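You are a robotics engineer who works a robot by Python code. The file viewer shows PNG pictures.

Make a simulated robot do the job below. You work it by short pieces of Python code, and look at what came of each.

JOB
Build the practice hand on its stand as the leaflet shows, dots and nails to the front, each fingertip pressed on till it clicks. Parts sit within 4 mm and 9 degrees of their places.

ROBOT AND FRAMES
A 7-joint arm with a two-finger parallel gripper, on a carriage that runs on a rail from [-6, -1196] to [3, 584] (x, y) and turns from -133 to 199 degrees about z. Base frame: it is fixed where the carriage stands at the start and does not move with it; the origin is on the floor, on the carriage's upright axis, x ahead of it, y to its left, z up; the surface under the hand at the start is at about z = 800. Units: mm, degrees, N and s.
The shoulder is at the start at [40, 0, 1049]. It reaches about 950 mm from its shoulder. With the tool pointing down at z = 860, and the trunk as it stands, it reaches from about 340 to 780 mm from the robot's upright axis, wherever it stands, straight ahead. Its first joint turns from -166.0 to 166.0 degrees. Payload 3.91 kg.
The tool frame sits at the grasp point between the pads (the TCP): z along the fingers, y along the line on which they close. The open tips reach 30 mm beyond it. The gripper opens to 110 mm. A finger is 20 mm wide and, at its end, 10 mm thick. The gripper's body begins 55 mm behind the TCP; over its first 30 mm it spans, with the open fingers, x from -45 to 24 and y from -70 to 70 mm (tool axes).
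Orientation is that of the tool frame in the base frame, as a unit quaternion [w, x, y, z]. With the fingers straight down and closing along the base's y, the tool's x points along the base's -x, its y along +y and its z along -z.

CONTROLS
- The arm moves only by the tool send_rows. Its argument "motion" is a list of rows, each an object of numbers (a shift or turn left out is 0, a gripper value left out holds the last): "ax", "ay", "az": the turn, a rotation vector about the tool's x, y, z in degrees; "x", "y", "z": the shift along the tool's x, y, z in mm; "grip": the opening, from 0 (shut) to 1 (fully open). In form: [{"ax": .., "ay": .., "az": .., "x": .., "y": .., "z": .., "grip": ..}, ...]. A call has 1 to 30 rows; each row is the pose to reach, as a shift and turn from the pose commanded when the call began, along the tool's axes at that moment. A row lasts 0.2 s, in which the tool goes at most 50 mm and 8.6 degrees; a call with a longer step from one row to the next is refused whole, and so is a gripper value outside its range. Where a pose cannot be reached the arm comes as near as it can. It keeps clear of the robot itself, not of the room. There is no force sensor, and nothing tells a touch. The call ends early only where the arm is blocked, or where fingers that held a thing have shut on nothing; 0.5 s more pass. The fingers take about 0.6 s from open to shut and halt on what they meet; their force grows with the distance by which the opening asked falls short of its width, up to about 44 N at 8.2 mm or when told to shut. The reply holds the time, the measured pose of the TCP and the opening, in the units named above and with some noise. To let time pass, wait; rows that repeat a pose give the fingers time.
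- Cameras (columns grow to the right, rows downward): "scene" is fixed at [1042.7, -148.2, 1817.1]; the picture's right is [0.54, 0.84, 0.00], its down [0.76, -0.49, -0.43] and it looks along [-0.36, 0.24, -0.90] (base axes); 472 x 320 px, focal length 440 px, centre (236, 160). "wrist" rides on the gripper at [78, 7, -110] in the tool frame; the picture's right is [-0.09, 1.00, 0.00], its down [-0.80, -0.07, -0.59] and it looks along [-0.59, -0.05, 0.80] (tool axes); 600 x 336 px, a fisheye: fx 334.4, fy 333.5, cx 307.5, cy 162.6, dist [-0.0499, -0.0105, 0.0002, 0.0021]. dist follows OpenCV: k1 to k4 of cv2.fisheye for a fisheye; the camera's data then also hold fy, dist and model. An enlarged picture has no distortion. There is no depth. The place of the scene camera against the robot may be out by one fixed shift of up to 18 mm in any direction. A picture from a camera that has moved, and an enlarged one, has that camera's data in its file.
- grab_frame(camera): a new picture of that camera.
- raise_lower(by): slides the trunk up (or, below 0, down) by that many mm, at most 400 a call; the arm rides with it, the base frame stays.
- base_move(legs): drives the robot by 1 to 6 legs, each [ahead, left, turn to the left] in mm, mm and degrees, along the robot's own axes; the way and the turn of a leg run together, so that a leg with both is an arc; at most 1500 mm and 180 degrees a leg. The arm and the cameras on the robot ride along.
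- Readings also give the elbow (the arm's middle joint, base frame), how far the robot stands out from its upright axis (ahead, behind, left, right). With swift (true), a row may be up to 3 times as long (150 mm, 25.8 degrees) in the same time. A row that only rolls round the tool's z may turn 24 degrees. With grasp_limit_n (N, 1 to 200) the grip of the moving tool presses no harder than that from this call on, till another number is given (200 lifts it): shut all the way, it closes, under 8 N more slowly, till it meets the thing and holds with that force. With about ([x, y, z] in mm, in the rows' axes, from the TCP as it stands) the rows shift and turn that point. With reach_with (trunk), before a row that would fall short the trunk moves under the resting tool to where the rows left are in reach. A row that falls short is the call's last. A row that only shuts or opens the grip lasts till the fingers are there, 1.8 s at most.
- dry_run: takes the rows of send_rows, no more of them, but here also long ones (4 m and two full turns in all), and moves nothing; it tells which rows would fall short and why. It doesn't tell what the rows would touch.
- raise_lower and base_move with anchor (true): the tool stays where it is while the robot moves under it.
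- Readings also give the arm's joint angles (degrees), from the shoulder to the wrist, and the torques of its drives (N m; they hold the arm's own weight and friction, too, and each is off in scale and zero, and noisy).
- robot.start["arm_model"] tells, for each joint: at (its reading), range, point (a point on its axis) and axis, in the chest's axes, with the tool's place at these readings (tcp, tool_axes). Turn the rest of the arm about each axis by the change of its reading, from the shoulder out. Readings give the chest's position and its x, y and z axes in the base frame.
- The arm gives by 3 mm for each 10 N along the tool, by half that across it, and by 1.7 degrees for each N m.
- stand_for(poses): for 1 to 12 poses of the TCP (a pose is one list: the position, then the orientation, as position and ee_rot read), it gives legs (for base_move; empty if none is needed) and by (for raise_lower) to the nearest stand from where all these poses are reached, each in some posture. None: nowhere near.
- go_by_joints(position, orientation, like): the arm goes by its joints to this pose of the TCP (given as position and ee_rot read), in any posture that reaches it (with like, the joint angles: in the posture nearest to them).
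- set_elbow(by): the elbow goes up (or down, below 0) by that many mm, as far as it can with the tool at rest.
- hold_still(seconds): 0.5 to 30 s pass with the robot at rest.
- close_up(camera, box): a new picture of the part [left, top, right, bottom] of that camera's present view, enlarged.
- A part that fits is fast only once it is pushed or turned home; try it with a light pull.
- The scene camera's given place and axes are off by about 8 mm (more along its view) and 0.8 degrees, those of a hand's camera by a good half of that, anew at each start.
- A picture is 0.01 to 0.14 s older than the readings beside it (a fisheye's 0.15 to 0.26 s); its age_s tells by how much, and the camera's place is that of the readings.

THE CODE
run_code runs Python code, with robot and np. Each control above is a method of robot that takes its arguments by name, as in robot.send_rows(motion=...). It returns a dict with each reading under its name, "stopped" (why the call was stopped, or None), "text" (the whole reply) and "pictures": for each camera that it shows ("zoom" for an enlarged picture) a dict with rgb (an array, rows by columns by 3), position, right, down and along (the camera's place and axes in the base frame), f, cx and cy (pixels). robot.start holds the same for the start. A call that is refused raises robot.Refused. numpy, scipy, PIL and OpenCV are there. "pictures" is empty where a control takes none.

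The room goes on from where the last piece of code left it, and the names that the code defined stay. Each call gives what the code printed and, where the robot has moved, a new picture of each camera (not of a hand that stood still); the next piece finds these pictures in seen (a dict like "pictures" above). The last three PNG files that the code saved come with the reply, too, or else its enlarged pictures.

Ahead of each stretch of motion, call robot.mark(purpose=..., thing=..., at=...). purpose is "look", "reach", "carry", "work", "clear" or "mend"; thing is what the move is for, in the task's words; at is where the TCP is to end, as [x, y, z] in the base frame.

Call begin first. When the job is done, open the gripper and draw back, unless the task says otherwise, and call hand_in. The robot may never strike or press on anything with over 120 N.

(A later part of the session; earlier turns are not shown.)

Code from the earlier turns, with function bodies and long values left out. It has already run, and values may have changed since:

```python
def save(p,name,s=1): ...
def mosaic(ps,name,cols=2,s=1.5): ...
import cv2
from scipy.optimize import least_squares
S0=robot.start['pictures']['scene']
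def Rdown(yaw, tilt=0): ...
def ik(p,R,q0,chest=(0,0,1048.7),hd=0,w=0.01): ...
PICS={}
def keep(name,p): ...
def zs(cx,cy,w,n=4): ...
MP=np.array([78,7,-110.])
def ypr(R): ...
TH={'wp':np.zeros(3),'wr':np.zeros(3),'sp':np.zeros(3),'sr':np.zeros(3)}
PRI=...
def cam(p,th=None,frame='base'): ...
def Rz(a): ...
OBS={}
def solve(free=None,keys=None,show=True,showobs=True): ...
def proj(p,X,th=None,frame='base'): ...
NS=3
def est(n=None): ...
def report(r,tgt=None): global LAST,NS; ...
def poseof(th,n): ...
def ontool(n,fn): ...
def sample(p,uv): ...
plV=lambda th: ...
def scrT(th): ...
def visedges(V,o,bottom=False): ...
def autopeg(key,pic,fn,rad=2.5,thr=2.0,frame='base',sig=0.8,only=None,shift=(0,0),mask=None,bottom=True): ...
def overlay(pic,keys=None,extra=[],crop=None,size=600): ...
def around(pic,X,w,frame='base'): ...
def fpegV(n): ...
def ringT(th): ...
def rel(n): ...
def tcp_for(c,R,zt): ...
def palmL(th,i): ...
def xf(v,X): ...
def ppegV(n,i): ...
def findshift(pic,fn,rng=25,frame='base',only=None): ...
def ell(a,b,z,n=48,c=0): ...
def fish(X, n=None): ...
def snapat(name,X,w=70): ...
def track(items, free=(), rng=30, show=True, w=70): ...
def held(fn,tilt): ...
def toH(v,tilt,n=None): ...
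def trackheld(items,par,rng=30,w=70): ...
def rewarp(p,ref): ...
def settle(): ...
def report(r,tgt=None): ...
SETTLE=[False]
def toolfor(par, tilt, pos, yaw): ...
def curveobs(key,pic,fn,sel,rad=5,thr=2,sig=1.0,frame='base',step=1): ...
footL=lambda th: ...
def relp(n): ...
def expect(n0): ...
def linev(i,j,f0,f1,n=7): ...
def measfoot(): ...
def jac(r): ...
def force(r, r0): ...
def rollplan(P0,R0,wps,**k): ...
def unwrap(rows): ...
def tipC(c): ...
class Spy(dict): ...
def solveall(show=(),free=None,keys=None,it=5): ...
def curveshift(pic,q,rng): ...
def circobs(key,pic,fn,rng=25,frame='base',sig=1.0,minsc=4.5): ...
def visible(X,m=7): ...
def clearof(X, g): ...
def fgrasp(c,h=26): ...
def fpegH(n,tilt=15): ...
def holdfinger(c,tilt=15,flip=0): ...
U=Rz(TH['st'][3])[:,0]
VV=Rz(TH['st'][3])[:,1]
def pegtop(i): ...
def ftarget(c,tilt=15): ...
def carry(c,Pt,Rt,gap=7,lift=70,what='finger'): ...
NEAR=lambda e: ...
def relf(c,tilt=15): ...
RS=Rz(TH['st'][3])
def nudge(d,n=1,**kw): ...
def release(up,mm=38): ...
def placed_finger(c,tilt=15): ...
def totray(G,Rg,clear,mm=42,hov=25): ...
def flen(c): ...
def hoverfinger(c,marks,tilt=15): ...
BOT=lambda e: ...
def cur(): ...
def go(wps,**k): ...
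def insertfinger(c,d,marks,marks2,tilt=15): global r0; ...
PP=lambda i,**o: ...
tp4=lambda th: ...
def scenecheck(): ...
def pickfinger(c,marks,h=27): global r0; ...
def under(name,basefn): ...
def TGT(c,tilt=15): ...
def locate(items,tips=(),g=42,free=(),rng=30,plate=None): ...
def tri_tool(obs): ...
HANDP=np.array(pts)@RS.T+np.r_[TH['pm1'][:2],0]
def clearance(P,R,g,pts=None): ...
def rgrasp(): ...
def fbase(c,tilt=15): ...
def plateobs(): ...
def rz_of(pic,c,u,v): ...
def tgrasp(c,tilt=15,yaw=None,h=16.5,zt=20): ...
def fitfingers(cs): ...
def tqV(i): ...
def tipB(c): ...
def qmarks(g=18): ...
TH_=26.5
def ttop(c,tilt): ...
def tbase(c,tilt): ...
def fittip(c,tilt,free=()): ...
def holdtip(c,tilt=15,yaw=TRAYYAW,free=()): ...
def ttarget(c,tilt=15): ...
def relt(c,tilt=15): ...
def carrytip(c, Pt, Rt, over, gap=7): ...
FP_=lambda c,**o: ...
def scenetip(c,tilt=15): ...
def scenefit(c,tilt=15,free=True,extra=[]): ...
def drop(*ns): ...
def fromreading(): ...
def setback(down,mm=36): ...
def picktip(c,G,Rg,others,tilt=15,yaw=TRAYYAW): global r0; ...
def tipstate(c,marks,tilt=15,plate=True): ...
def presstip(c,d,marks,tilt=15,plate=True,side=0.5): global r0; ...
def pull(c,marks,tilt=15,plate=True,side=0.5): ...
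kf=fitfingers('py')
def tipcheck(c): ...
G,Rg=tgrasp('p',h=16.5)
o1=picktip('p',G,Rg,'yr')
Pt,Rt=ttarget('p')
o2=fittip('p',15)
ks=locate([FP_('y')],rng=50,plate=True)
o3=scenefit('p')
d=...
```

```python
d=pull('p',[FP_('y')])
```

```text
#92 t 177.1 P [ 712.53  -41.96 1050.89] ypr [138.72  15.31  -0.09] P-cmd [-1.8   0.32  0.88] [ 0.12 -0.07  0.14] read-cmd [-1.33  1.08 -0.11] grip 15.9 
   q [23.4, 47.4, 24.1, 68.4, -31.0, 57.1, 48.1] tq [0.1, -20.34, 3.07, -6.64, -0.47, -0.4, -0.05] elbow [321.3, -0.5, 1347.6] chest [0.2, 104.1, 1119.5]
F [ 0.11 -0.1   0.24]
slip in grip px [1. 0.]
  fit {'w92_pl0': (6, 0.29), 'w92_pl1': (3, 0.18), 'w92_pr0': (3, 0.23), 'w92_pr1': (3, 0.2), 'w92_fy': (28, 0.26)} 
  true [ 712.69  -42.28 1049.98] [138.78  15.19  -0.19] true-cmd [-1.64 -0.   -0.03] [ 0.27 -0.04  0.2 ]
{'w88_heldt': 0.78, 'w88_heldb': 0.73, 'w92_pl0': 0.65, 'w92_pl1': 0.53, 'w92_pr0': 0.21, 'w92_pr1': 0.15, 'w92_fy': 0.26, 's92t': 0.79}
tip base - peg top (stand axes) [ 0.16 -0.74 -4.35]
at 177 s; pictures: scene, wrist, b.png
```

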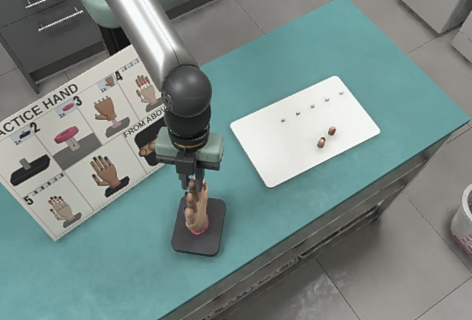

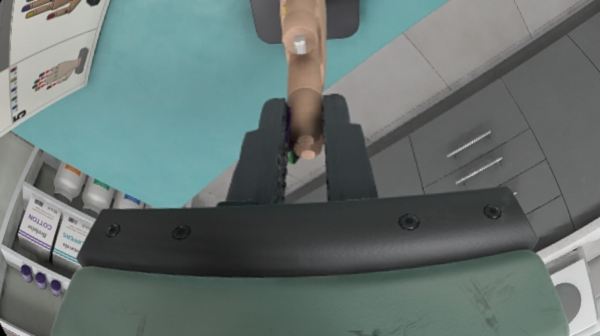

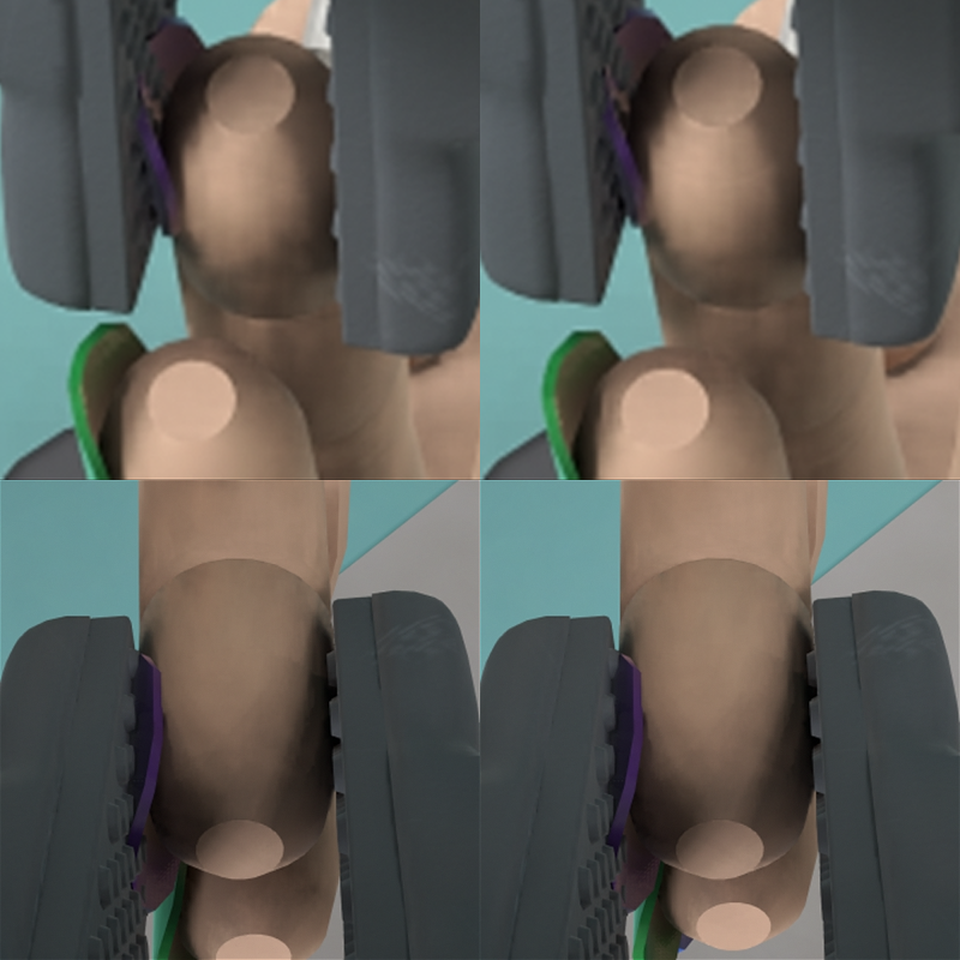

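```python
def nailmask(rgb,c):
    R,G_,B=[rgb[...,i].astype(float) for i in range(3)]
    return {'y':(B<0.55*G_)&(G_>0.68*R),'b':(B>1.15*R),'r':(G_<0.5*R)&(B>0.8*G_),'g':(G_>1.15*R)&(B<.85*G_)}[c]
def naildata(pic,c):
    p=PICS[pic]; m=nailmask(p['rgb'],c).astype(np.uint8); A=np.r_[TH['t'+c],TH['tipz']]
    hull=cv2.convexHull(proj(p,np.r_[ell(11,11,7),ell(11,11,-22)]+A).astype(np.int32)); hm=np.zeros_like(m); cv2.fillConvexPoly(hm,hull,1); m&=hm
    m=cv2.morphologyEx(m,cv2.MORPH_CLOSE,np.ones((9,9))); band=(cv2.dilate(m,np.ones((21,21)))-cv2.erode(m,np.ones((21,21))))>0
    v,u=np.nonzero(band); s=np.random.RandomState(0).choice(len(u),min(len(u),1500),replace=False); u,v=u[s],v[s]
    o,R=cam(p); D=np.c_[(u+.5-p['cx'])/p['f'],(v+.5-p['cy'])/p['f'],np.ones(len(u))]@R.T; D/=np.linalg.norm(D,axis=1)[:,None]
    t=np.linalg.norm(A-[0,0,8]-o)+np.arange(-20,20,.12); X=o-A+D[:,None]*t[None,:,None]; r=np.hypot(X[...,0],X[...,1]); z=X[...,2]
    body=(z<0)&(r<np.interp(z,[-26.5,-9,-3,0],[8.3,8.5,6.5,3.5])); ok=(np.cumsum(body,1)==0)&(r>7.8)&(r<10.8)
    i,j=np.nonzero(ok); return dict(i=i,r=r[i,j],z=z[i,j],th=np.degrees(np.arctan2(X[i,j,1],X[i,j,0])),y=m[v,u].astype(float),m=m,u=u,v=v,c=c,pic=pic)
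ND=[naildata(k,k[-1]) for k in ['w24_ty','w26_ty','w33_ty','w35_ty','w49_ty','w65_ty','w33_tb','w35_tb','w49_tb','w51_tb','w65_tb']]+[naildata('w2_tips','y'),naildata('s0_t1','y'),naildata('w2_tips','b'),naildata('s0_t1','b')]
def nailpred(x,D,yaw):
    ri,ro,zc,hz,ha,n,tp=x[:7]; a=((D['th']-yaw+180)%360-180); zz=(D['z']-zc)/hz
    e=(np.abs(a/(ha*(1+tp*np.clip(zz,-1,1))))**n+np.abs(zz)**n)**(1/n); sd=np.maximum((e-1)*7,np.maximum(ri-D['r'],D['r']-ro))
    out=np.full(len(D['y']),3.); np.minimum.at(out,D['i'],sd); return 1/(1+np.exp(np.clip(out/.1,-30,30)))
f=lambda x:np.concatenate([nailpred(x,D,x[7] if D['c']=='y' else x[8])-D['y'] for D in ND])
s=least_squares(f,[8.6,9.7,-7,11.5,38,3,0.01,128,-4.7],diff_step=1e-3,max_nfev=30); NX=s.x; print(NX,np.sqrt(np.mean(s.fun**2)))
for D in ND:
    y0=NX[7] if D['c']=='y' else NX[8]; ys=y0+np.arange(-8,8.1,.25); print(D['pic'],D['c'],round(ys[np.argmin([np.mean((nailpred(NX,D,y)-D['y'])**2) for y in ys])],1),end='; ')
ims=[]
for D in ND[:8]:
    im=PICS[D['pic']]['rgb'].copy(); pr=nailpred(NX,D,NX[7] if D['c']=='y' else NX[8])>.5
    for u_,v_,a,b in zip(D['u'],D['v'],pr,D['y']):
        if a or b: cv2.circle(im,(int(u_),int(v_)),1,(0,255,0) if a and b else (255,0,0) if a else (255,0,255),-1)
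    ims.append(dict(rgb=im[150:500,150:550]))
mosaic(ims,'a.png',cols=4,s=.9)
```

```text
[  8.74   9.12  -7.92  11.9   51.05   2.23   0.02 117.54  -6.82] 0.30880499180485665
w24_ty y 117.3; w26_ty y 117.0; w33_ty y 117.8; w35_ty y 117.8; w49_ty y 118.8; w65_ty y 118.0; w33_tb b -7.1; w35_tb b -6.6; w49_tb b -6.6; w51_tb b -6.8; w65_tb b -7.1; w2_tips y 118.5; s0_t1 y 113.0; w2_tips b -7.6; s0_t1 b -5.6;
at 177 s; pictures: a.png
```

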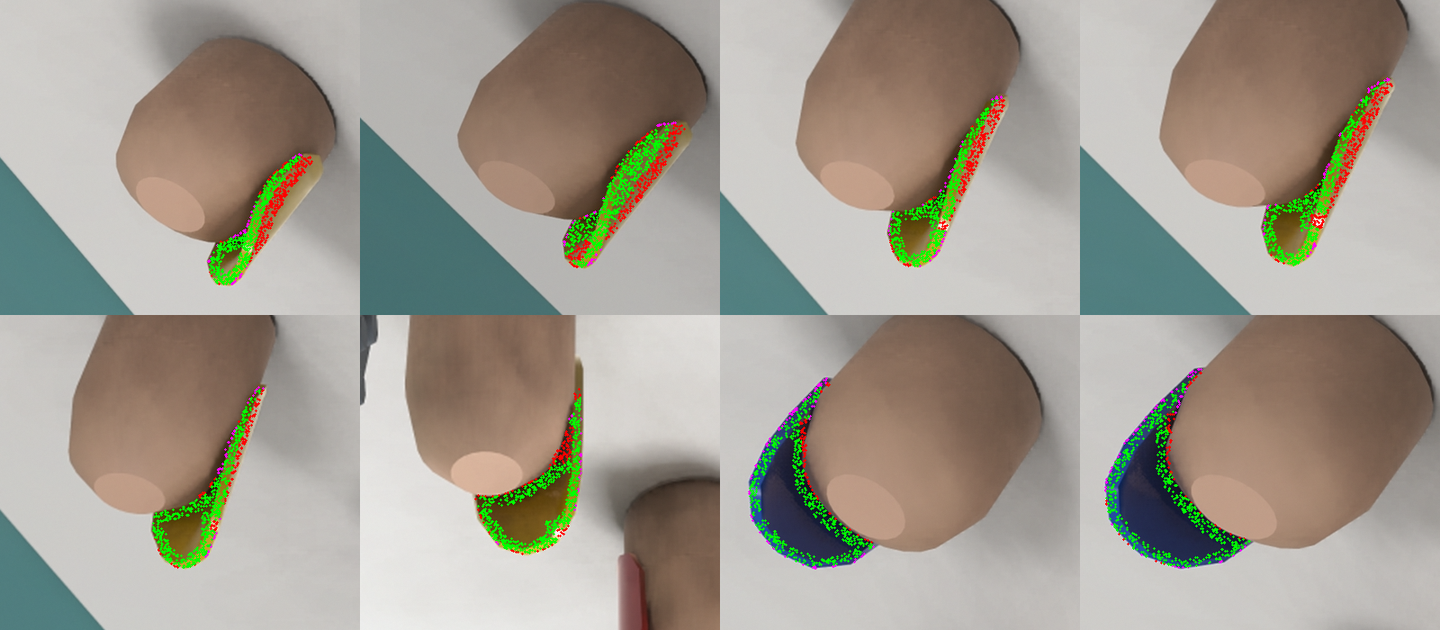

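```python
def nailmask(rgb,c):
    hsv=cv2.cvtColor(cv2.GaussianBlur(rgb.astype(np.float32)/255,(0,0),.7),cv2.COLOR_RGB2HSV); H,S,V=hsv[...,0],hsv[...,1],hsv[...,2]
    return {'y':((H>33)&(H<65)&(S>.2))|((H>22)&(S>.62)),'b':(H>200)&(H<330)&(S>.2)}[c]
ND=[naildata(k,k[-1]) for k in ['w24_ty','w26_ty','w33_ty','w35_ty','w49_ty','w65_ty','w33_tb','w35_tb','w49_tb','w51_tb','w65_tb']]+[naildata('w2_tips','y'),naildata('s0_t1','y'),naildata('w2_tips','b'),naildata('s0_t1','b')]
s=least_squares(f,[8.5,9.5,-7.9,11.9,48,2.3,0.02,118,-5.7],diff_step=1e-3,max_nfev=30); NX=s.x; print(NX,np.sqrt(np.mean(s.fun**2)))
for D in ND:
    y0=NX[7] if D['c']=='y' else NX[8]; ys=y0+np.arange(-8,8.1,.25); print(D['pic'],D['c'],round(ys[np.argmin([np.mean((nailpred(NX,D,y)-D['y'])**2) for y in ys])],1),end='; ')
def nailshow(Ds,yaws):
    ims=[]
    for D,yw in zip(Ds,yaws):
        im=PICS[D['pic']]['rgb'].copy(); pr=nailpred(NX,D,yw)>.5
        for u_,v_,a,b in zip(D['u'],D['v'],pr,D['y']):
            if a or b: cv2.circle(im,(int(u_),int(v_)),1,(0,255,0) if a and b else (255,0,0) if a else (255,0,255),-1)
        ims.append(dict(rgb=cv2.getRectSubPix(im,(340,340),(float(D['u'].mean()),float(D['v'].mean())))))
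    return ims
Ds=ND[:6]+ND[9:]; mosaic(nailshow(Ds,[NX[7] if D['c']=='y' else NX[8] for D in Ds]),'a.png',cols=4,s=1)
q0=np.array(LAST['joint angles']); ch=LAST['chest position']; print()
for yaw,tl in [(28,0),(28,5),(45,5),(50,8),(55,8),(208,15)]:
    G,Rg=tgrasp('y',tl,yaw); print(yaw,tl,[a.round(1) for a in ik(G,Rg,np.r_[-10,75,10,40,-10,60,140 if yaw<100 else 0],ch,.32)])
```

```text
[  8.26   9.34  -8.01  11.74  49.58   2.42  -0.03 116.08  -5.24] 0.2347030775184989
w24_ty y 116.3; w26_ty y 116.1; w33_ty y 116.1; w35_ty y 116.1; w49_ty y 116.1; w65_ty y 115.6; w33_tb b -5.2; w35_tb b -5.2; w49_tb b -5.5; w51_tb b -5.5; w65_tb b -4.7; w2_tips y 115.3; s0_t1 y 115.8; w2_tips b -5.7; s0_t1 b -4.5; 
28 0 [array([-15.7,  71.9,   3.9,  49.1,  -4.3,  59.1, 171.4]), np.float64(0.0)]
28 5 [array([-16. ,  77.1,   4.7,  38.3,  -5.9,  69.7, 171.9]), np.float64(0.0)]
45 5 [array([-15.9,  76.6,   6.4,  39.5,  -9.1,  68.7, 156.6]), np.float64(0.0)]
50 8 [array([-16.8,  79.9,   6.4,  32.8, -10.9,  74.6, 152.2]), np.float64(0.0)]
55 8 [array([-16.8,  79.3,   6.7,  34. , -11.8,  73.6, 147.8]), np.float64(0.0)]
208 15 [array([ -9.4,  63.5,  12.2,  70.3, -13.6,  32.7,  -3.6]), np.float64(0.0)]
at 177 s; pictures: a.png
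```

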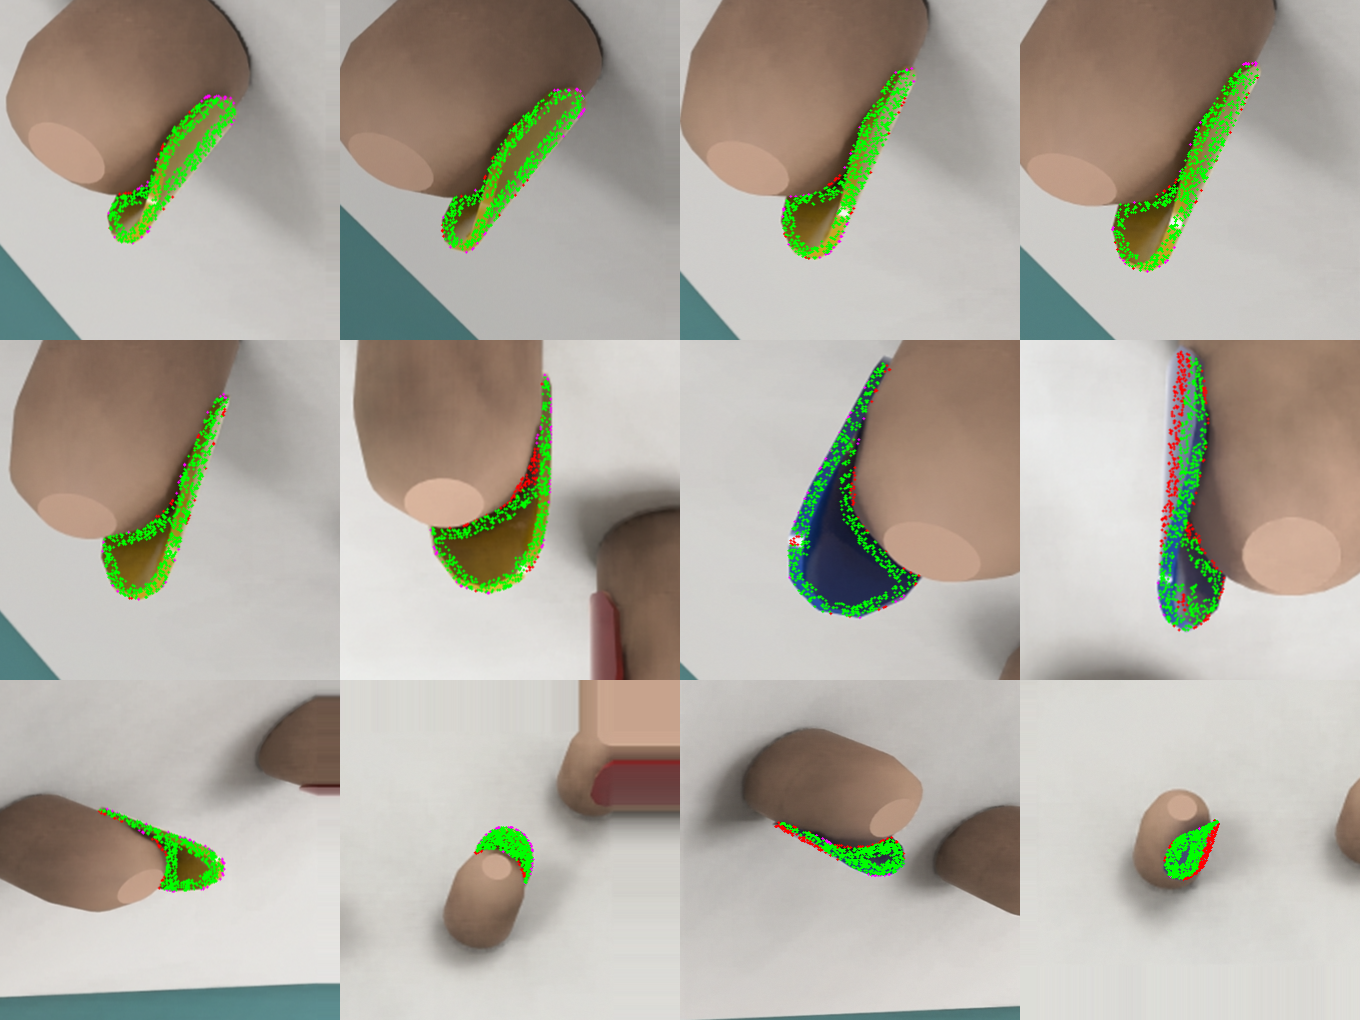

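```python
drop(*range(88,93)); YY=206.3
def ygrasp():
    G,Rg=tgrasp('y',8,45,h=16); return G+Rz(45)[:,0]*3,Rg
G,Rg=ygrasp()
P0,R0=cur(); A=np.r_[P0[:2],1043+40]; B=G+[0,0,80]
wp=[(A,R0,None,35),([690,150,1020],Rdown(90,10),None),(B,Rg,None),(G+[0,0,25],Rg,None,35)]
if go(wp+[(G,Rg,None,35)],sm=0.8,dry=True):
    robot.mark(purpose='clear',thing='purple fingertip',at=A.round(1).tolist())
    setback(d[2]+8+1.0)
    robot.mark(purpose='reach',thing='yellow fingertip',at=G.round(1).tolist())
    SETTLE[0]=True; go(wp,sm=0.8); fromreading()
    ks=locate(qmarks(36),tips='yr',g=36)
    kf=fitfingers('y')
    mosaic([overlay(q,size=360) for q in ks]+[overlay(k,size=360,crop=around(k,fpegV('f%s1'%k[-1])(TH),120)) for k in kf]+[tipcheck('p')],'a.png',cols=4,s=1)
```

```text
17 every row is in reach
#93 t 177.9 P [ 713.46  -39.77 1043.66] ypr [138.71  15.18  -0.06] P-cmd [-0.87  2.53 -1.7 ] [0.18 0.04 0.13] read-cmd [-2.33  1.1   0.24] grip 35.8 
   q [23.2, 47.8, 23.9, 68.6, -31.1, 56.6, 48.3] tq [0.22, -20.41, 2.74, -6.86, -0.45, -0.39, -0.16] elbow [325.7, -0.4, 1347.8] chest [0.1, 104.1, 1119.5]
#94 t 182.5 P [715.42 317.56 868.92] ypr [44.85  8.06 -0.04] P-cmd [ 0.43 -0.36  0.83] [ 0.03  0.03 -0.03] read-cmd [-0.4   0.48  1.11] grip 35.8 
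   q [-16.7, 79.6, 6.5, 29.1, -10.1, 78.8, 156.4] tq [0.02, -24.69, 1.08, -6.73, -0.4, 0.15, -0.11] elbow [402.6, 216.9, 1150.5] chest [0.1, 104.1, 1119.8]
  fit {'w94_q2': (23, 0.72), 'w94_q3': (25, 0.71), 'w94_q4': (22, 0.54), 'w94_ty': (22, 0.2), 'w94_tr': (18, 0.23)} 
  true [716.09 317.62 868.71] [44.77  8.1   0.07] true-cmd [ 1.09 -0.3   0.62] [ 0.08  0.14 -0.11]
y [ 0.12 -0.1   0.  ] -0.5
at 182 s; pictures: scene, wrist, a.png
```

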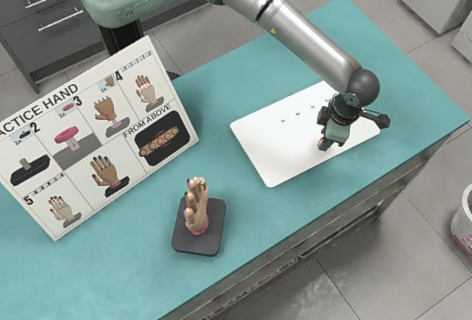

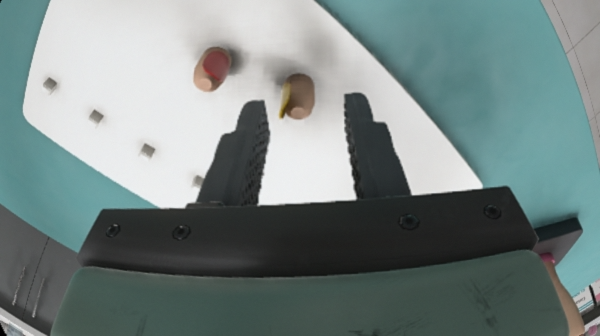

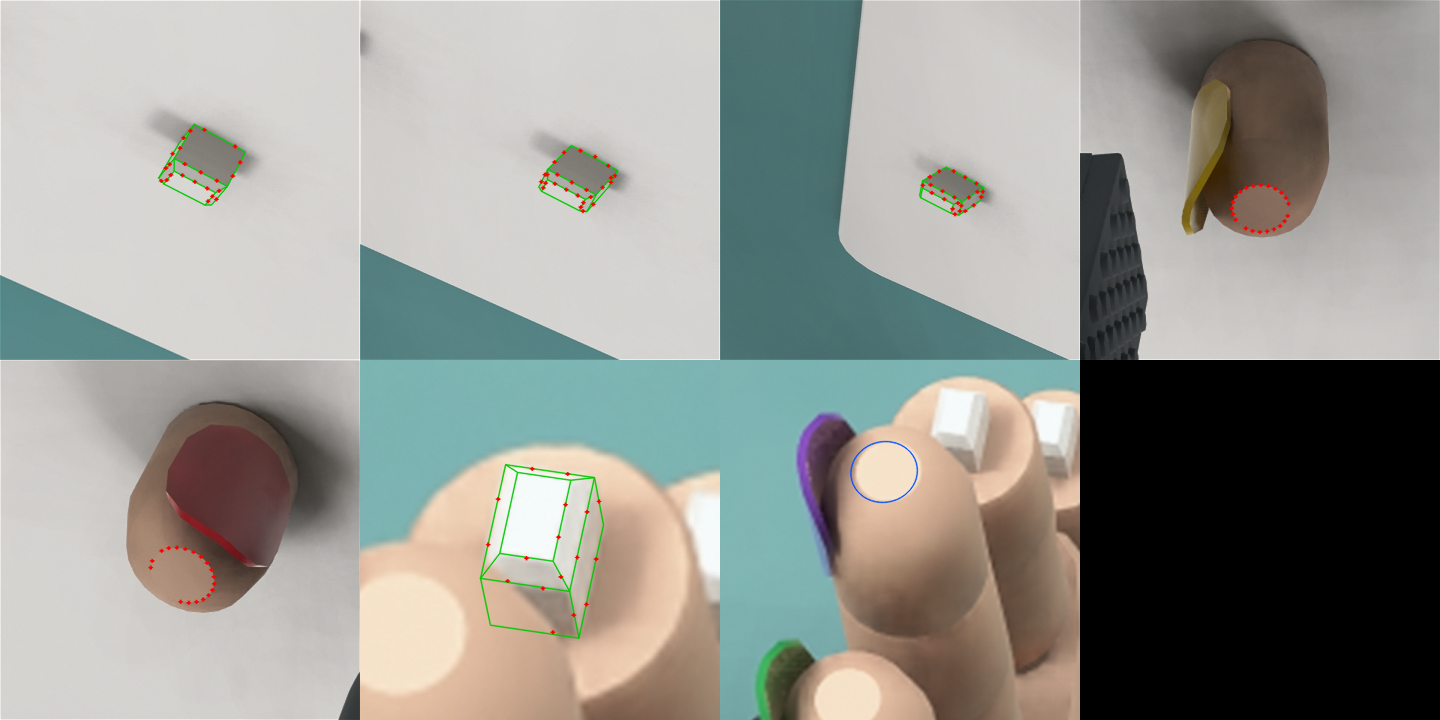

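```python
D=naildata('w94_ty','y'); ys=116+np.arange(-8,8.1,.25); print('nail',ys[np.argmin([np.mean((nailpred(NX,D,y)-D['y'])**2) for y in ys])])
def handfree(X):
    P,R=est(); o=P+R@(MP+TH['wp']); s=(o+(X-o)*np.linspace(0,1,150)[:,None]-np.r_[TH['pm1'][:2],0])@RS
    hw=np.interp(s[:,2],[823,836,880,947,948,1045],[24,24,19,15,12,12]); lo=np.interp(s[:,2],[823,850,900,940],[-31,-31,-46,-49]); hi=np.interp(s[:,2],[823,845,880,936,937],[31,35,79,79,49])
    return not((abs(s[:,1])<hw)&(s[:,0]>lo)&(s[:,0]<hi)&(s[:,2]<1045)).any()
def plateobs():
    n=NS; ks=[]
    for j,(a,b,f0,f1) in enumerate([(0,1,.55,.85),(1,2,.17,.83),(3,2,.17,.85)]):
        fn=linev(a,b,f0,f1,16); V=fn(TH); M=(V[1:]+V[:-1])/2; ok=[handfree(X) and clearof(X,16) for X in M]
        if sum(ok)<1: continue
        k='w%d_pl%d'%(n,j); snapat('pl%d'%j,M[ok].mean(0),110)
        if curveobs(k,k,fn,lambda i,c:ok[i],rad=18,thr=12,sig=1.5*max(1,sum(ok)/6)**.5): ks.append(k)
        else: OBS.pop(k)
    return ks
G,Rg=ygrasp()
o1=picktip('y',G,Rg,'r',8,YY)
Pt,Rt=ttarget('y',8); print(Pt,ypr(Rt))
robot.mark(purpose='carry',thing='yellow fingertip',at=(Pt-[0,0,8]).round(1).tolist())
P0,R0=cur(); A=P0+[-3,-5,55]; B=Pt+U*32+[0,0,28]; M=(A+B)/2; M[2]=B[2]-45
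wp=[(P0+[0,0,14],R0,None,14),(A,R0,None),(M,Rdown(105,8),None),(B-VV*45,Rt,None),(B,Rt,None,35),(Pt+U*1.5+[0,0,7],Rt,None,18)]
SETTLE[0]=True; go(wp,sm=0.8); fromreading()
o2=fittip('y',8)
TY=FP_('y',only=lambda e:e[1]>=8,mask=under('fy',tbase('y',8)))
ks=locate([TY],rng=50,plate=True); d=relt('y',8)
k='s%d'%NS; cc=proj(S0,TH['fy1'][:3]+[0,0,8]); s=keep(k,zs(cc[0],cc[1],40,3))
o3=overlay(k,extra=[proj(s,ontool(NS,f_('y',8))(TH)) for f_ in (ttop,tbase)],size=450,crop=(116,40,240))
mosaic([o1,o2,o3]+[overlay(q,size=450) for q in ks],'a.png',cols=3,s=1)
```

```text
nail 113.75
#95 t 183.3 P [710.5  320.25 842.88] ypr [44.89  8.03 -0.05] P-cmd [-1.   -0.06  0.52] [0.04 0.01 0.01] read-cmd [-0.3   0.99  1.54] grip 31.7 
   q [-17.1, 81.7, 6.2, 29.1, -9.9, 76.8, 156.8] tq [-0.07, -25.07, 1.02, -6.75, -0.35, -0.01, -0.13] elbow [402.0, 221.6, 1139.1] chest [0.3, 104.1, 1119.8]
#96 t 184.4 P [710.46 320.26 843.22] ypr [44.89  8.   -0.06] P-cmd [-1.04 -0.04  0.86] [ 0.06 -0.02  0.01] read-cmd [-0.4   0.99  1.94] grip 15.5 
   q [-17.1, 81.6, 6.2, 29.2, -9.9, 76.7, 156.8] tq [0.24, -24.42, 0.85, -7.13, -0.38, 0.14, -0.11] elbow [403.5, 222.4, 1137.9] chest [0.2, 104.1, 1119.8]
  fit {'w96_q2': (27, 0.62), 'w96_q3': (26, 0.34), 'w96_q4': (20, 0.4), 'w96_tr': (16, 0.13)} 
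  true [712.85 320.76 842.94] [44.78  8.08  0.01] true-cmd [1.35 0.46 0.58] [ 0.05  0.08 -0.1 ]
off target [ 0.27  0.72 -0.05]
expected [ -6.47  -0.34  -9.26 161.52  -0.02   0.07]
tyH [ -6.72   0.07  -9.17 161.52  -0.39   0.22] +- [0.12 0.02 0.13 0.01 0.15 0.15]
{'w96_heldt': 0.65, 'w96_heldb': 0.64}
[ 692.72  -27.68 1038.73] [157.19   8.33  -0.3 ]
#97 t 189.5 P [ 687.4   -25.92 1046.76] ypr [156.95   8.4   -0.08] P-cmd [-2.04  0.82  1.01] [-0.13  0.04 -0.12] read-cmd [-0.94  1.94  0.85] grip 15.5 
   q [29.0, 47.3, 32.0, 71.5, -29.0, 60.6, 29.0] tq [0.0, -19.94, 3.48, -6.34, -0.34, -0.19, -0.1] elbow [313.8, -21.8, 1351.8] chest [0.2, 104.1, 1119.4]
tyH [ -6.81   0.06  -9.3  161.52  -0.2   -0.04] +- [0.22 0.03 0.25 0.01 0.14 0.18]
{'w97_heldt': 0.54, 'w97_heldb': 0.82}
  fit {'w97_pl0': (15, 0.09), 'w97_pl1': (4, 0.01), 'w97_pl2': (15, 0.06)} 
  true [ 687.98  -25.13 1046.23] [156.97   8.4   -0.12] true-cmd [-1.46  1.61  0.48] [-0.1   0.02 -0.1 ]
tip base - peg top (stand axes) [4.94 1.2  7.39]
at 190 s; pictures: scene, wrist, a.png
```

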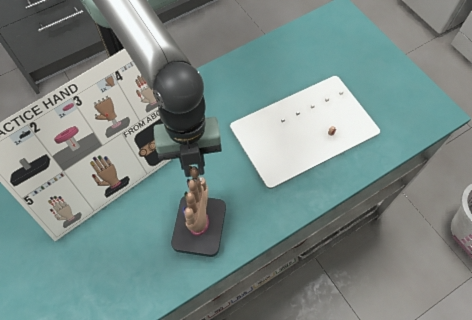

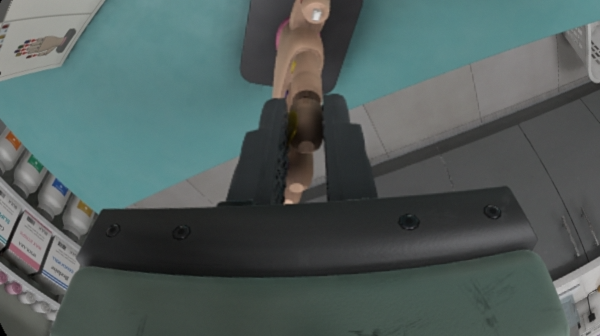

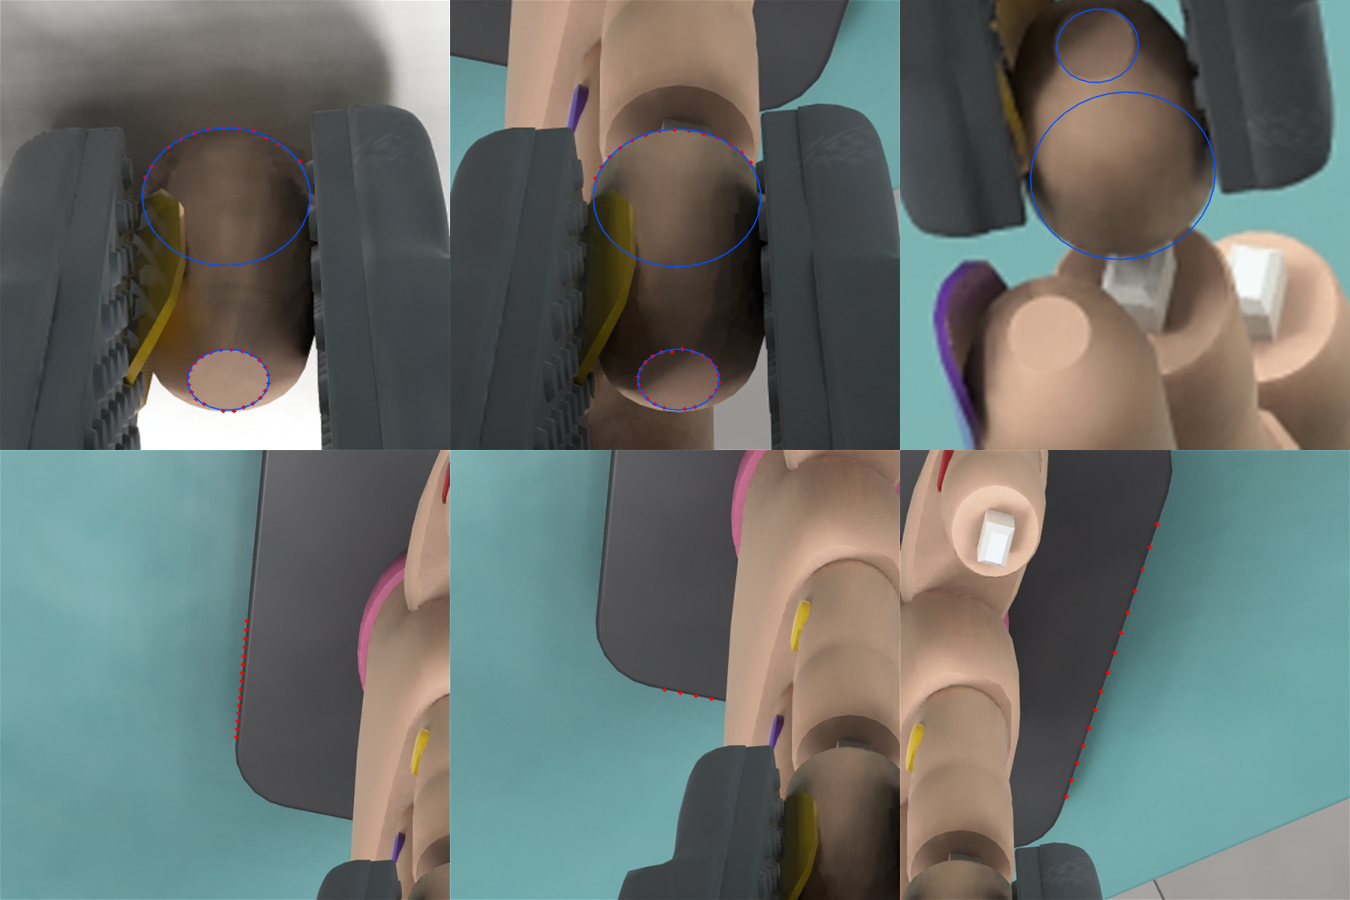

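```python
o3=scenefit('y',8); d=relt('y',8)
k='w%d_fr'%NS; snapat('fr',TH['fr1'][:3])
for it in range(2): autopeg(k,k,fpegV('fr1'),shift=findshift(k,fpegV('fr1'),15 if it==0 else 2)); solve(['fr1'],[k],it==1,it)
print('thumb peg off its place',RS.T@(TH['fr1'][:3]-PRI['fr1'][0][:3]))
d=presstip('y',d*[1.12,1,1],[FP_('r')],8,side=0)
save(PICS['w%d_held'%NS],'c.png')
```

```text
tyH [ -6.76   0.06  -9.25 161.52  -0.16  -0.06] +- [0.19 0.03 0.21 0.01 0.14 0.16]
{'w97_heldt': 0.55, 'w97_heldb': 0.82, 'w97_pl0': 0.14, 'w97_pl1': 0.01, 'w97_pl2': 0.06, 's97t': 0.55, 's97b': 1.64}
tip base - peg top (stand axes) [5.03 1.43 7.53]
fr1 [676.57 -10.54 935.17 318.45] +- [0.04 0.02 0.1  0.43]
{'w97_fr': 0.34}
thumb peg off its place [ 0.38 -0.3  -0.  ]
#98 t 190.8 P [ 695.09  -27.07 1041.17] ypr [157.08   8.23  -0.17] P-cmd [1.5  1.78 0.55] [0.02 0.16 0.01] read-cmd [ 0.41  1.14 -0.32] grip 15.5 
   q [28.6, 48.6, 31.6, 70.1, -29.2, 60.6, 28.6] tq [-0.11, -20.15, 3.7, -6.19, -0.4, -0.18, -0.05] elbow [320.6, -21.0, 1343.6] chest [0.2, 104.1, 1119.4]
slip in grip px [ 1. -1.]
  fit {'w98_pl0': (15, 0.13), 'w98_pl1': (3, 0.36), 'w98_pl2': (14, 0.12), 'w98_fr': (31, 0.3)} 
  true [ 693.45  -27.79 1039.85] [157.12   8.29  -0.13] true-cmd [-0.14  1.05 -0.77] [-0.04  0.12  0.05]
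{'w97_heldt': 0.55, 'w97_heldb': 0.82, 'w98_pl0': 0.16, 'w98_pl1': 0.48, 'w98_pl2': 0.23, 'w98_fr': 0.32, 's98t': 0.29, 's98b': 1.37}
tip base - peg top (stand axes) [-0.77 -0.29  1.23]
#99 t 192.1 P [ 692.97  -28.51 1036.45] ypr [157.01   8.33  -0.13] P-cmd [-0.49  0.33  2.06] [-0.06  0.08 -0.06] read-cmd [-0.66  0.34  1.92] grip 15.5 
   q [28.5, 48.7, 31.4, 70.4, -29.3, 60.0, 28.8] tq [0.1, -17.62, 2.76, -5.59, -0.41, -0.12, -0.1] elbow [321.4, -25.6, 1347.2] chest [-0.1, 104.2, 1119.4]
F [-1.41 -0.24 -3.99]
slip in grip px [0. 0.]
  fit {'w99_pl0': (15, 0.22), 'w99_pl1': (4, 0.3), 'w99_pl2': (15, 0.11), 'w99_fr': (30, 0.21)} 
  true [ 693.16  -27.72 1036.06] [157.08   8.43  -0.18] true-cmd [-0.29  1.12  1.67] [-0.05 -0.03  0.01]
{'w97_heldt': 0.55, 'w97_heldb': 0.82, 'w99_pl0': 0.34, 'w99_pl1': 0.09, 'w99_pl2': 0.22, 'w99_fr': 0.2, 's99t': 0.23}
tip base - peg top (stand axes) [-0.51 -0.28 -2.34]
#100 t 193.7 P [ 691.01  -27.14 1030.15] ypr [156.96   8.89  -0.27] P-cmd [-2.45  1.69 11.27] [-0.15 -0.49 -0.11] read-cmd [-1.35  2.33 11.62] grip 15.5 
   q [28.5, 48.7, 31.0, 71.7, -29.4, 58.3, 29.2] tq [0.35, -8.78, 0.75, -1.65, -0.41, 0.18, -0.06] elbow [321.4, -25.6, 1347.2] chest [-0.4, 103.1, 1118.9]
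F [ -3.51  -0.64 -18.32]
slip in grip px [0. 0.]
  fit {'w100_pl0': (15, 0.17), 'w100_pl1': (1, 2.33), 'w100_pl2': (14, 0.11), 'w100_fr': (28, 0.45)} 
  true [ 692.32  -27.57 1029.75] [156.99   8.78  -0.37] true-cmd [-1.13  1.26 10.87] [-0.01 -0.42 -0.09]
{'w97_heldt': 0.55, 'w97_heldb': 0.82, 'w100_pl0': 0.84, 'w100_pl1': 5.95, 'w100_pl2': 0.55, 'w100_fr': 0.5, 's100t': 0.87}
tip base - peg top (stand axes) [ 0.74 -0.11 -7.21]
at 194 s; pictures: scene, wrist, a.png, c.png
```

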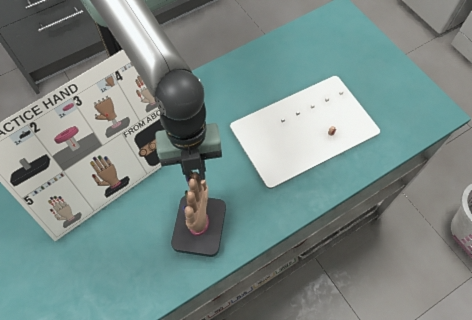

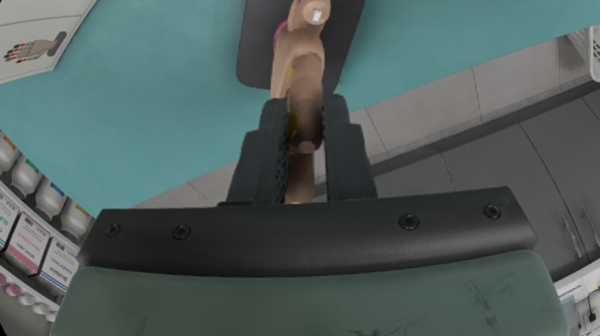

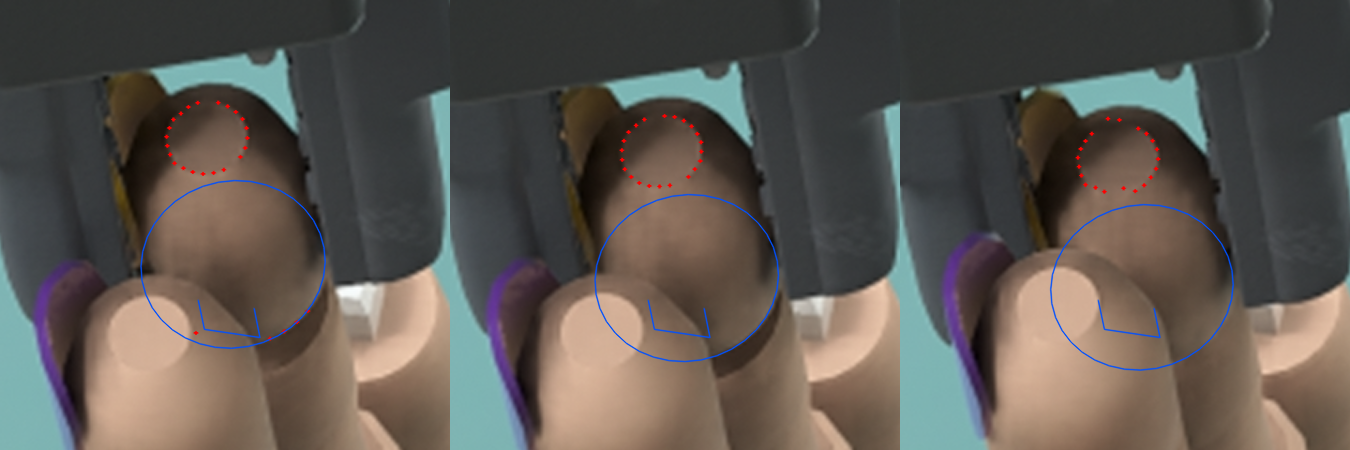

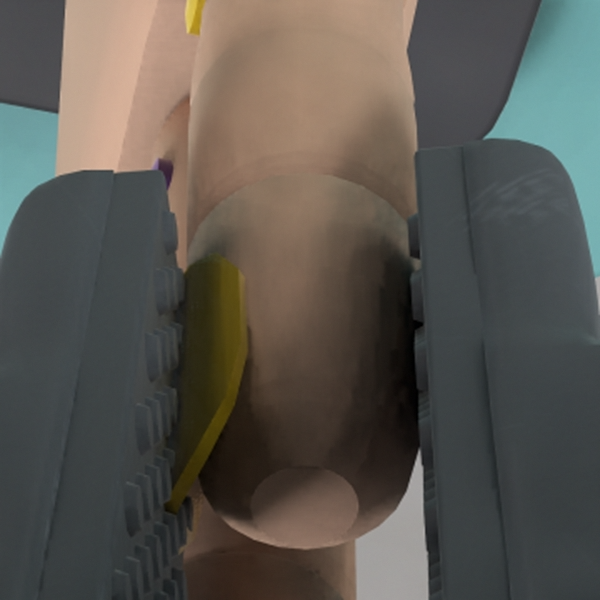

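```python
import inspect
robot.mark(purpose='work',thing='yellow fingertip',at=(est()[0]+[0,0,15.5]).round(1).tolist())
d=pull('y',[FP_('r')],8,side=0)
```

```text
#101 t 195.4 P [ 691.21  -28.2  1034.79] ypr [157.08   8.3   -0.18] P-cmd [-2.38  0.7   0.4 ] [0.   0.09 0.01] read-cmd [-0.59  1.    0.42] grip 15.5 
   q [28.5, 48.5, 31.0, 70.9, -29.0, 59.6, 28.7] tq [0.14, -19.75, 3.41, -6.78, -0.41, -0.17, -0.01] elbow [319.3, -23.5, 1345.2] chest [0.5, 103.5, 1118.7]
F [-0.1   0.56  0.23]
slip in grip px [0. 0.]
  fit {'w101_pl0': (15, 0.17), 'w101_pl1': (2, 0.77), 'w101_pl2': (14, 0.29), 'w101_fr': (29, 0.16)} 
  true [ 691.74  -27.38 1034.16] [157.08   8.36  -0.1 ] true-cmd [-1.85  1.52 -0.22] [-0.1   0.07  0.01]
{'w97_heldt': 0.55, 'w97_heldb': 0.82, 'w101_pl0': 0.12, 'w101_pl1': 1.49, 'w101_pl2': 0.47, 'w101_fr': 0.19, 's101t': 0.35}
tip base - peg top (stand axes) [ 0.64  0.63 -4.69]
at 195 s; pictures: scene, wrist, b.png
```

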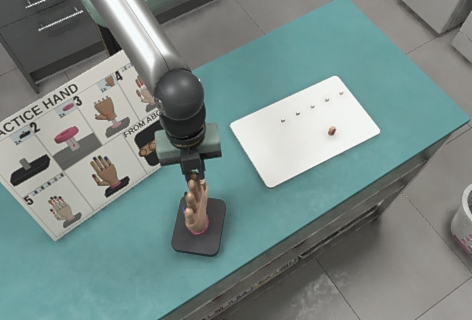

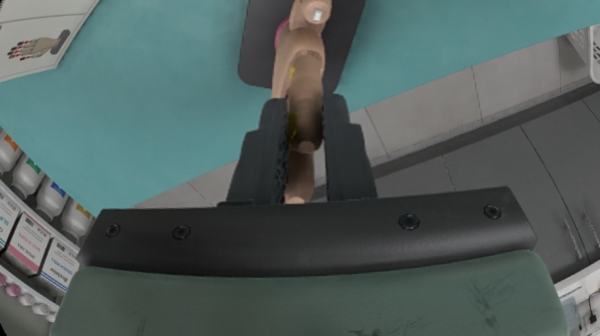

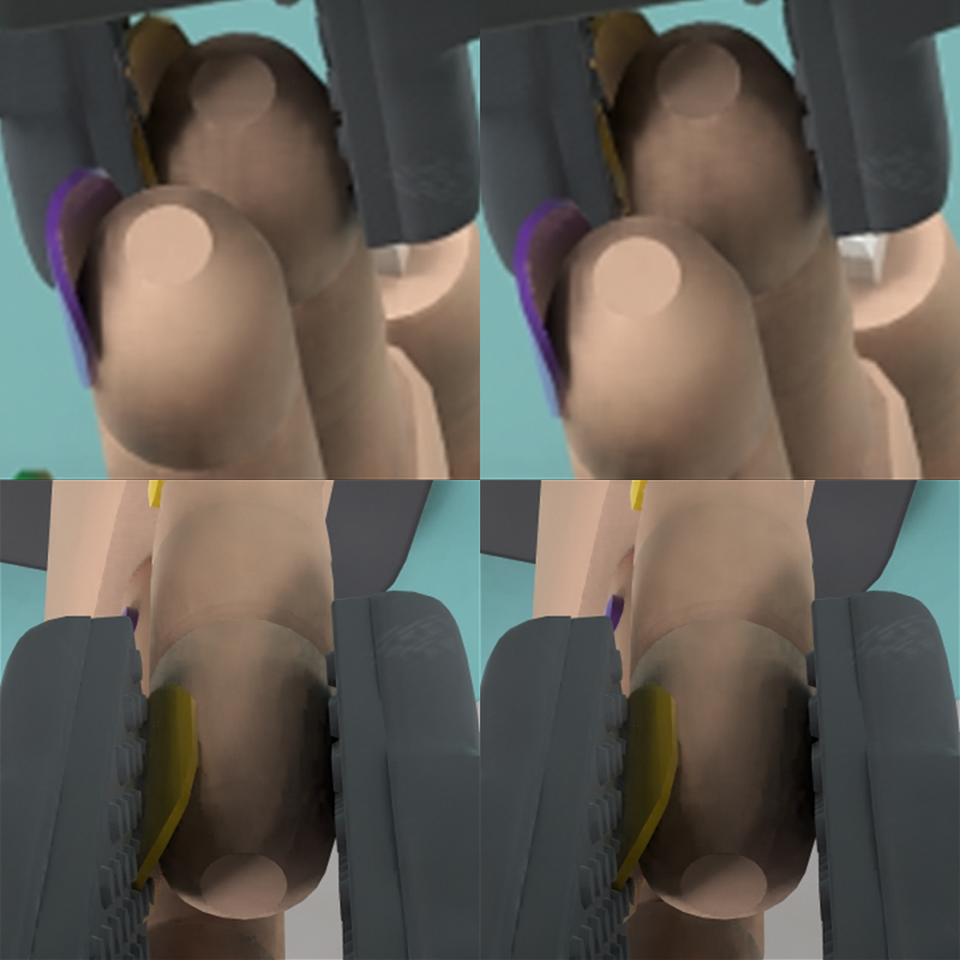

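```python
drop(*range(97,NS+1))
robot.mark(purpose='clear',thing='yellow fingertip',at=(est()[0]+[0,0,-4]).round(1).tolist())
setback(d[2]+8+1.0)
print({k:TH[k] for k in ['fy1','fr1','fp1','tyH','tpH','tbr','tr','tipz']},TH_)
# hand cloud with tips
pts=[HANDP]
for c in 'bgpy':
    v=TH['f%s1'%c][:3]
    for h,r in [(-8,9),(0,9),(8,9),(14,7),(18.5,4),(22,9)]:
        pts.append(ell(r,r,h)+v)
HANDT=np.vstack(pts)
for tilt in (15,20,22,25,28,30):
  for h,zt in [(16.5,20),(14,24),(12,26),(15,26),(13,22)]:
    G,Rg=tgrasp('r',tilt,h=h,zt=zt)
    low=min((G+Rg@np.array([x,8,30]))[2] for x in (-10,10))-(TH['tipz']-TH_)
    Rt=Rdown(138.75,tilt); Pt=tcp_for(TH['fr1'][:3]+[0,0,-8+h],Rt,zt)
    print(tilt,h,zt,'pad low above base',np.round(low,1),clearance(Pt,Rt,18,HANDT),clearance(Pt,Rt,36,HANDT))
```

```text
#102 t 196.2 P [ 691.48  -27.4  1031.66] ypr [157.01   8.28  -0.12] P-cmd [-2.11  1.5   1.59] [-0.05  0.14 -0.07] read-cmd [-0.79  1.9   1.63] grip 35.6 
   q [28.4, 48.7, 30.9, 71.1, -29.0, 59.2, 28.8] tq [0.12, -20.21, 3.65, -6.46, -0.36, -0.14, -0.1] elbow [318.6, -25.4, 1344.9] chest [0.4, 103.5, 1118.7]
{'fy1': array([ 698.95,  -30.32, 1003.1 ,  318.17]), 'fr1': array([676.57, -10.54, 935.17, 318.45]), 'fp1': array([ 715.63,  -45.65, 1019.1 ,  317.95]), 'tyH': array([ -6.76,   0.06,  -9.25, 161.52,  -0.16,  -0.06]), 'tpH': array([ -4.17,   0.04,  -8.87, 180.01,  -0.13,  -0.13]), 'tbr': array([ 8.22, 26.5 ]), 'tr': array([694.21, 362.21]), 'tipz': array([833.68])} 26.5
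15 16.5 20 pad low above base [4.3] [ 8.  15.5 17.3  4.8] [13.4 20.1 17.3  4.8]
15 14 24 pad low above base [5.6] [ 8.6 16.5 18.2  5.9] [13.8 20.9 18.2  5.9]
15 12 26 pad low above base [5.5] [ 9.1 17.  18.7  6.4] [14.1 21.3 18.7  6.4]
15 15 26 pad low above base [8.5] [ 8.6 17.  18.7  5.7] [13.8 21.4 18.7  5.7]
15 13 22 pad low above base [2.7] [ 8.9 15.8 18.2  3.4] [14.  19.9 18.2  3.4]
20 16.5 20 pad low above base [3.7] [ 7.4 16.6 24.1  8.6] [12.9 21.  24.1  8.6]
20 14 24 pad low above base [4.9] [ 8.2 17.9 25.4 10.3] [13.5 22.1 25.4 10.3]
20 12 26 pad low above base [4.8] [ 8.8 18.5 26.1 10.4] [13.9 22.7 26.1 10.4]
20 15 26 pad low above base [7.8] [ 8.6 18.5 26.1 13.2] [13.8 22.7 26.1 13.2]
20 13 22 pad low above base [2.1] [ 8.5 17.1 25.1  7.3] [13.7 21.  25.1  7.3]
22 16.5 20 pad low above base [3.5] [ 7.1 17.  26.9 10.3] [12.6 21.3 26.9 10.3]
22 14 24 pad low above base [4.7] [ 8.  18.4 28.3 12. ] [13.4 22.6 28.3 12. ]
22 12 26 pad low above base [4.5] [ 8.7 19.1 29.  12.2] [13.9 23.3 29.  12.2]
22 15 26 pad low above base [7.5] [ 8.6 19.1 29.  14.9] [13.8 23.2 29.  14.9]
22 13 22 pad low above base [1.8] [ 8.3 17.7 27.9  9.1] [13.5 21.5 27.9  9.1]
25 16.5 20 pad low above base [3.2] [ 6.6 17.6 31.  13. ] [12.3 21.9 31.  13. ]
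25 14 24 pad low above base [4.3] [ 7.9 19.3 32.6 14.8] [13.3 23.4 32.6 14.8]
25 12 26 pad low above base [4.1] [ 8.7 20.1 33.5 15. ] [13.8 24.  33.5 15. ]
25 15 26 pad low above base [7.1] [ 8.8 20.1 33.4 17.7] [13.9 24.  33.4 17.7]
25 13 22 pad low above base [1.5] [ 8.  18.4 32.1 11.9] [13.3 22.1 32.1 11.9]
28 16.5 20 pad low above base [3.] [ 6.2 18.3 35.1 15.9] [12.1 22.5 35.1 15.9]
28 14 24 pad low above base [4.] [ 7.8 20.1 36.9 17.7] [13.2 24.1 36.9 17.7]
28 12 26 pad low above base [3.8] [ 8.6 21.  37.9 17.9] [13.8 24.8 37.9 17.9]
28 15 26 pad low above base [6.8] [ 8.9 21.  37.7 20.6] [14.  24.8 37.7 20.6]
28 13 22 pad low above base [1.2] [ 7.6 19.2 36.3 14.8] [13.  22.8 36.3 14.8]
30 16.5 20 pad low above base [2.8] [ 6.  18.8 37.9 17.9] [12.  22.9 37.9 17.9]
30 14 24 pad low above base [3.8] [ 7.7 20.7 39.8 19.8] [13.2 24.6 39.8 19.8]
30 12 26 pad low above base [3.5] [ 8.7 21.7 40.8 20. ] [13.8 25.4 40.8 20. ]
30 15 26 pad low above base [6.5] [ 9.1 21.7 40.6 22.6] [14.1 25.4 40.6 22.6]
30 13 22 pad low above base [1.1] [ 7.3 19.7 39.1 16.9] [12.8 23.3 39.1 16.9]
at 196 s; pictures: scene, wrist
```

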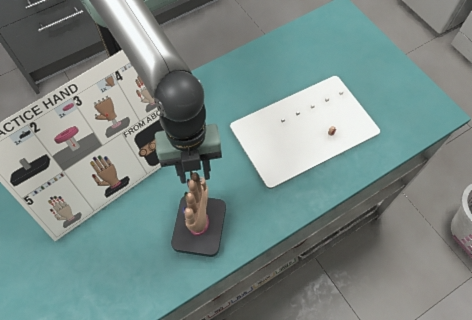

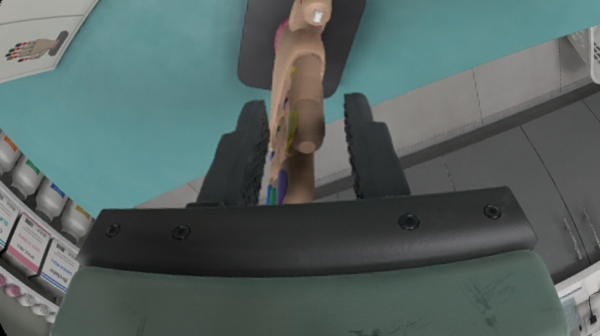

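```python
TILT=22
G,Rg=tgrasp('r',TILT,h=13.7,zt=23.5)
print(G,ypr(Rg))
robot.mark(purpose='reach',thing='red fingertip',at=G.round(1).tolist())
totray(G,Rg,1045,mm=40)
fromreading(); ks=locate(qmarks(40),tips='r',g=40)
G,Rg=tgrasp('r',TILT,h=13.7,zt=23.5); print(G, est()[0]-G)
mosaic([overlay(k,size=360) for k in ks]+[tipcheck('y')],'a.png',cols=3,s=1)
```

```text
[693.48 353.44 842.67] [265.25  22.     0.  ]
#103 t 201.0 P [695.1  354.4  864.41] ypr [265.02  21.84  -0.08] P-cmd [-0.68  2.95 -0.99] [-0.05  0.11 -0.11] read-cmd [0.51 2.65 0.2 ] grip 39.7 
   q [9.8, 78.2, 56.3, 61.4, -43.2, 52.8, -51.6] tq [0.2, -22.21, 6.49, -3.94, -0.12, -0.31, -0.1] elbow [415.5, 74.0, 1175.3] chest [0.2, 103.1, 1119.0]
  fit {'w103_q2': (27, 0.35), 'w103_q3': (23, 0.46), 'w103_q4': (22, 0.39), 'w103_tr': (23, 0.26)} 
  true [696.16 353.45 864.84] [264.94  21.8   -0.15] true-cmd [ 0.37  2.   -0.56] [-0.09  0.18 -0.19]
[693.48 353.44 842.67] [ 2.68  0.01 22.17]
at 201 s; pictures: scene, wrist, a.png
```

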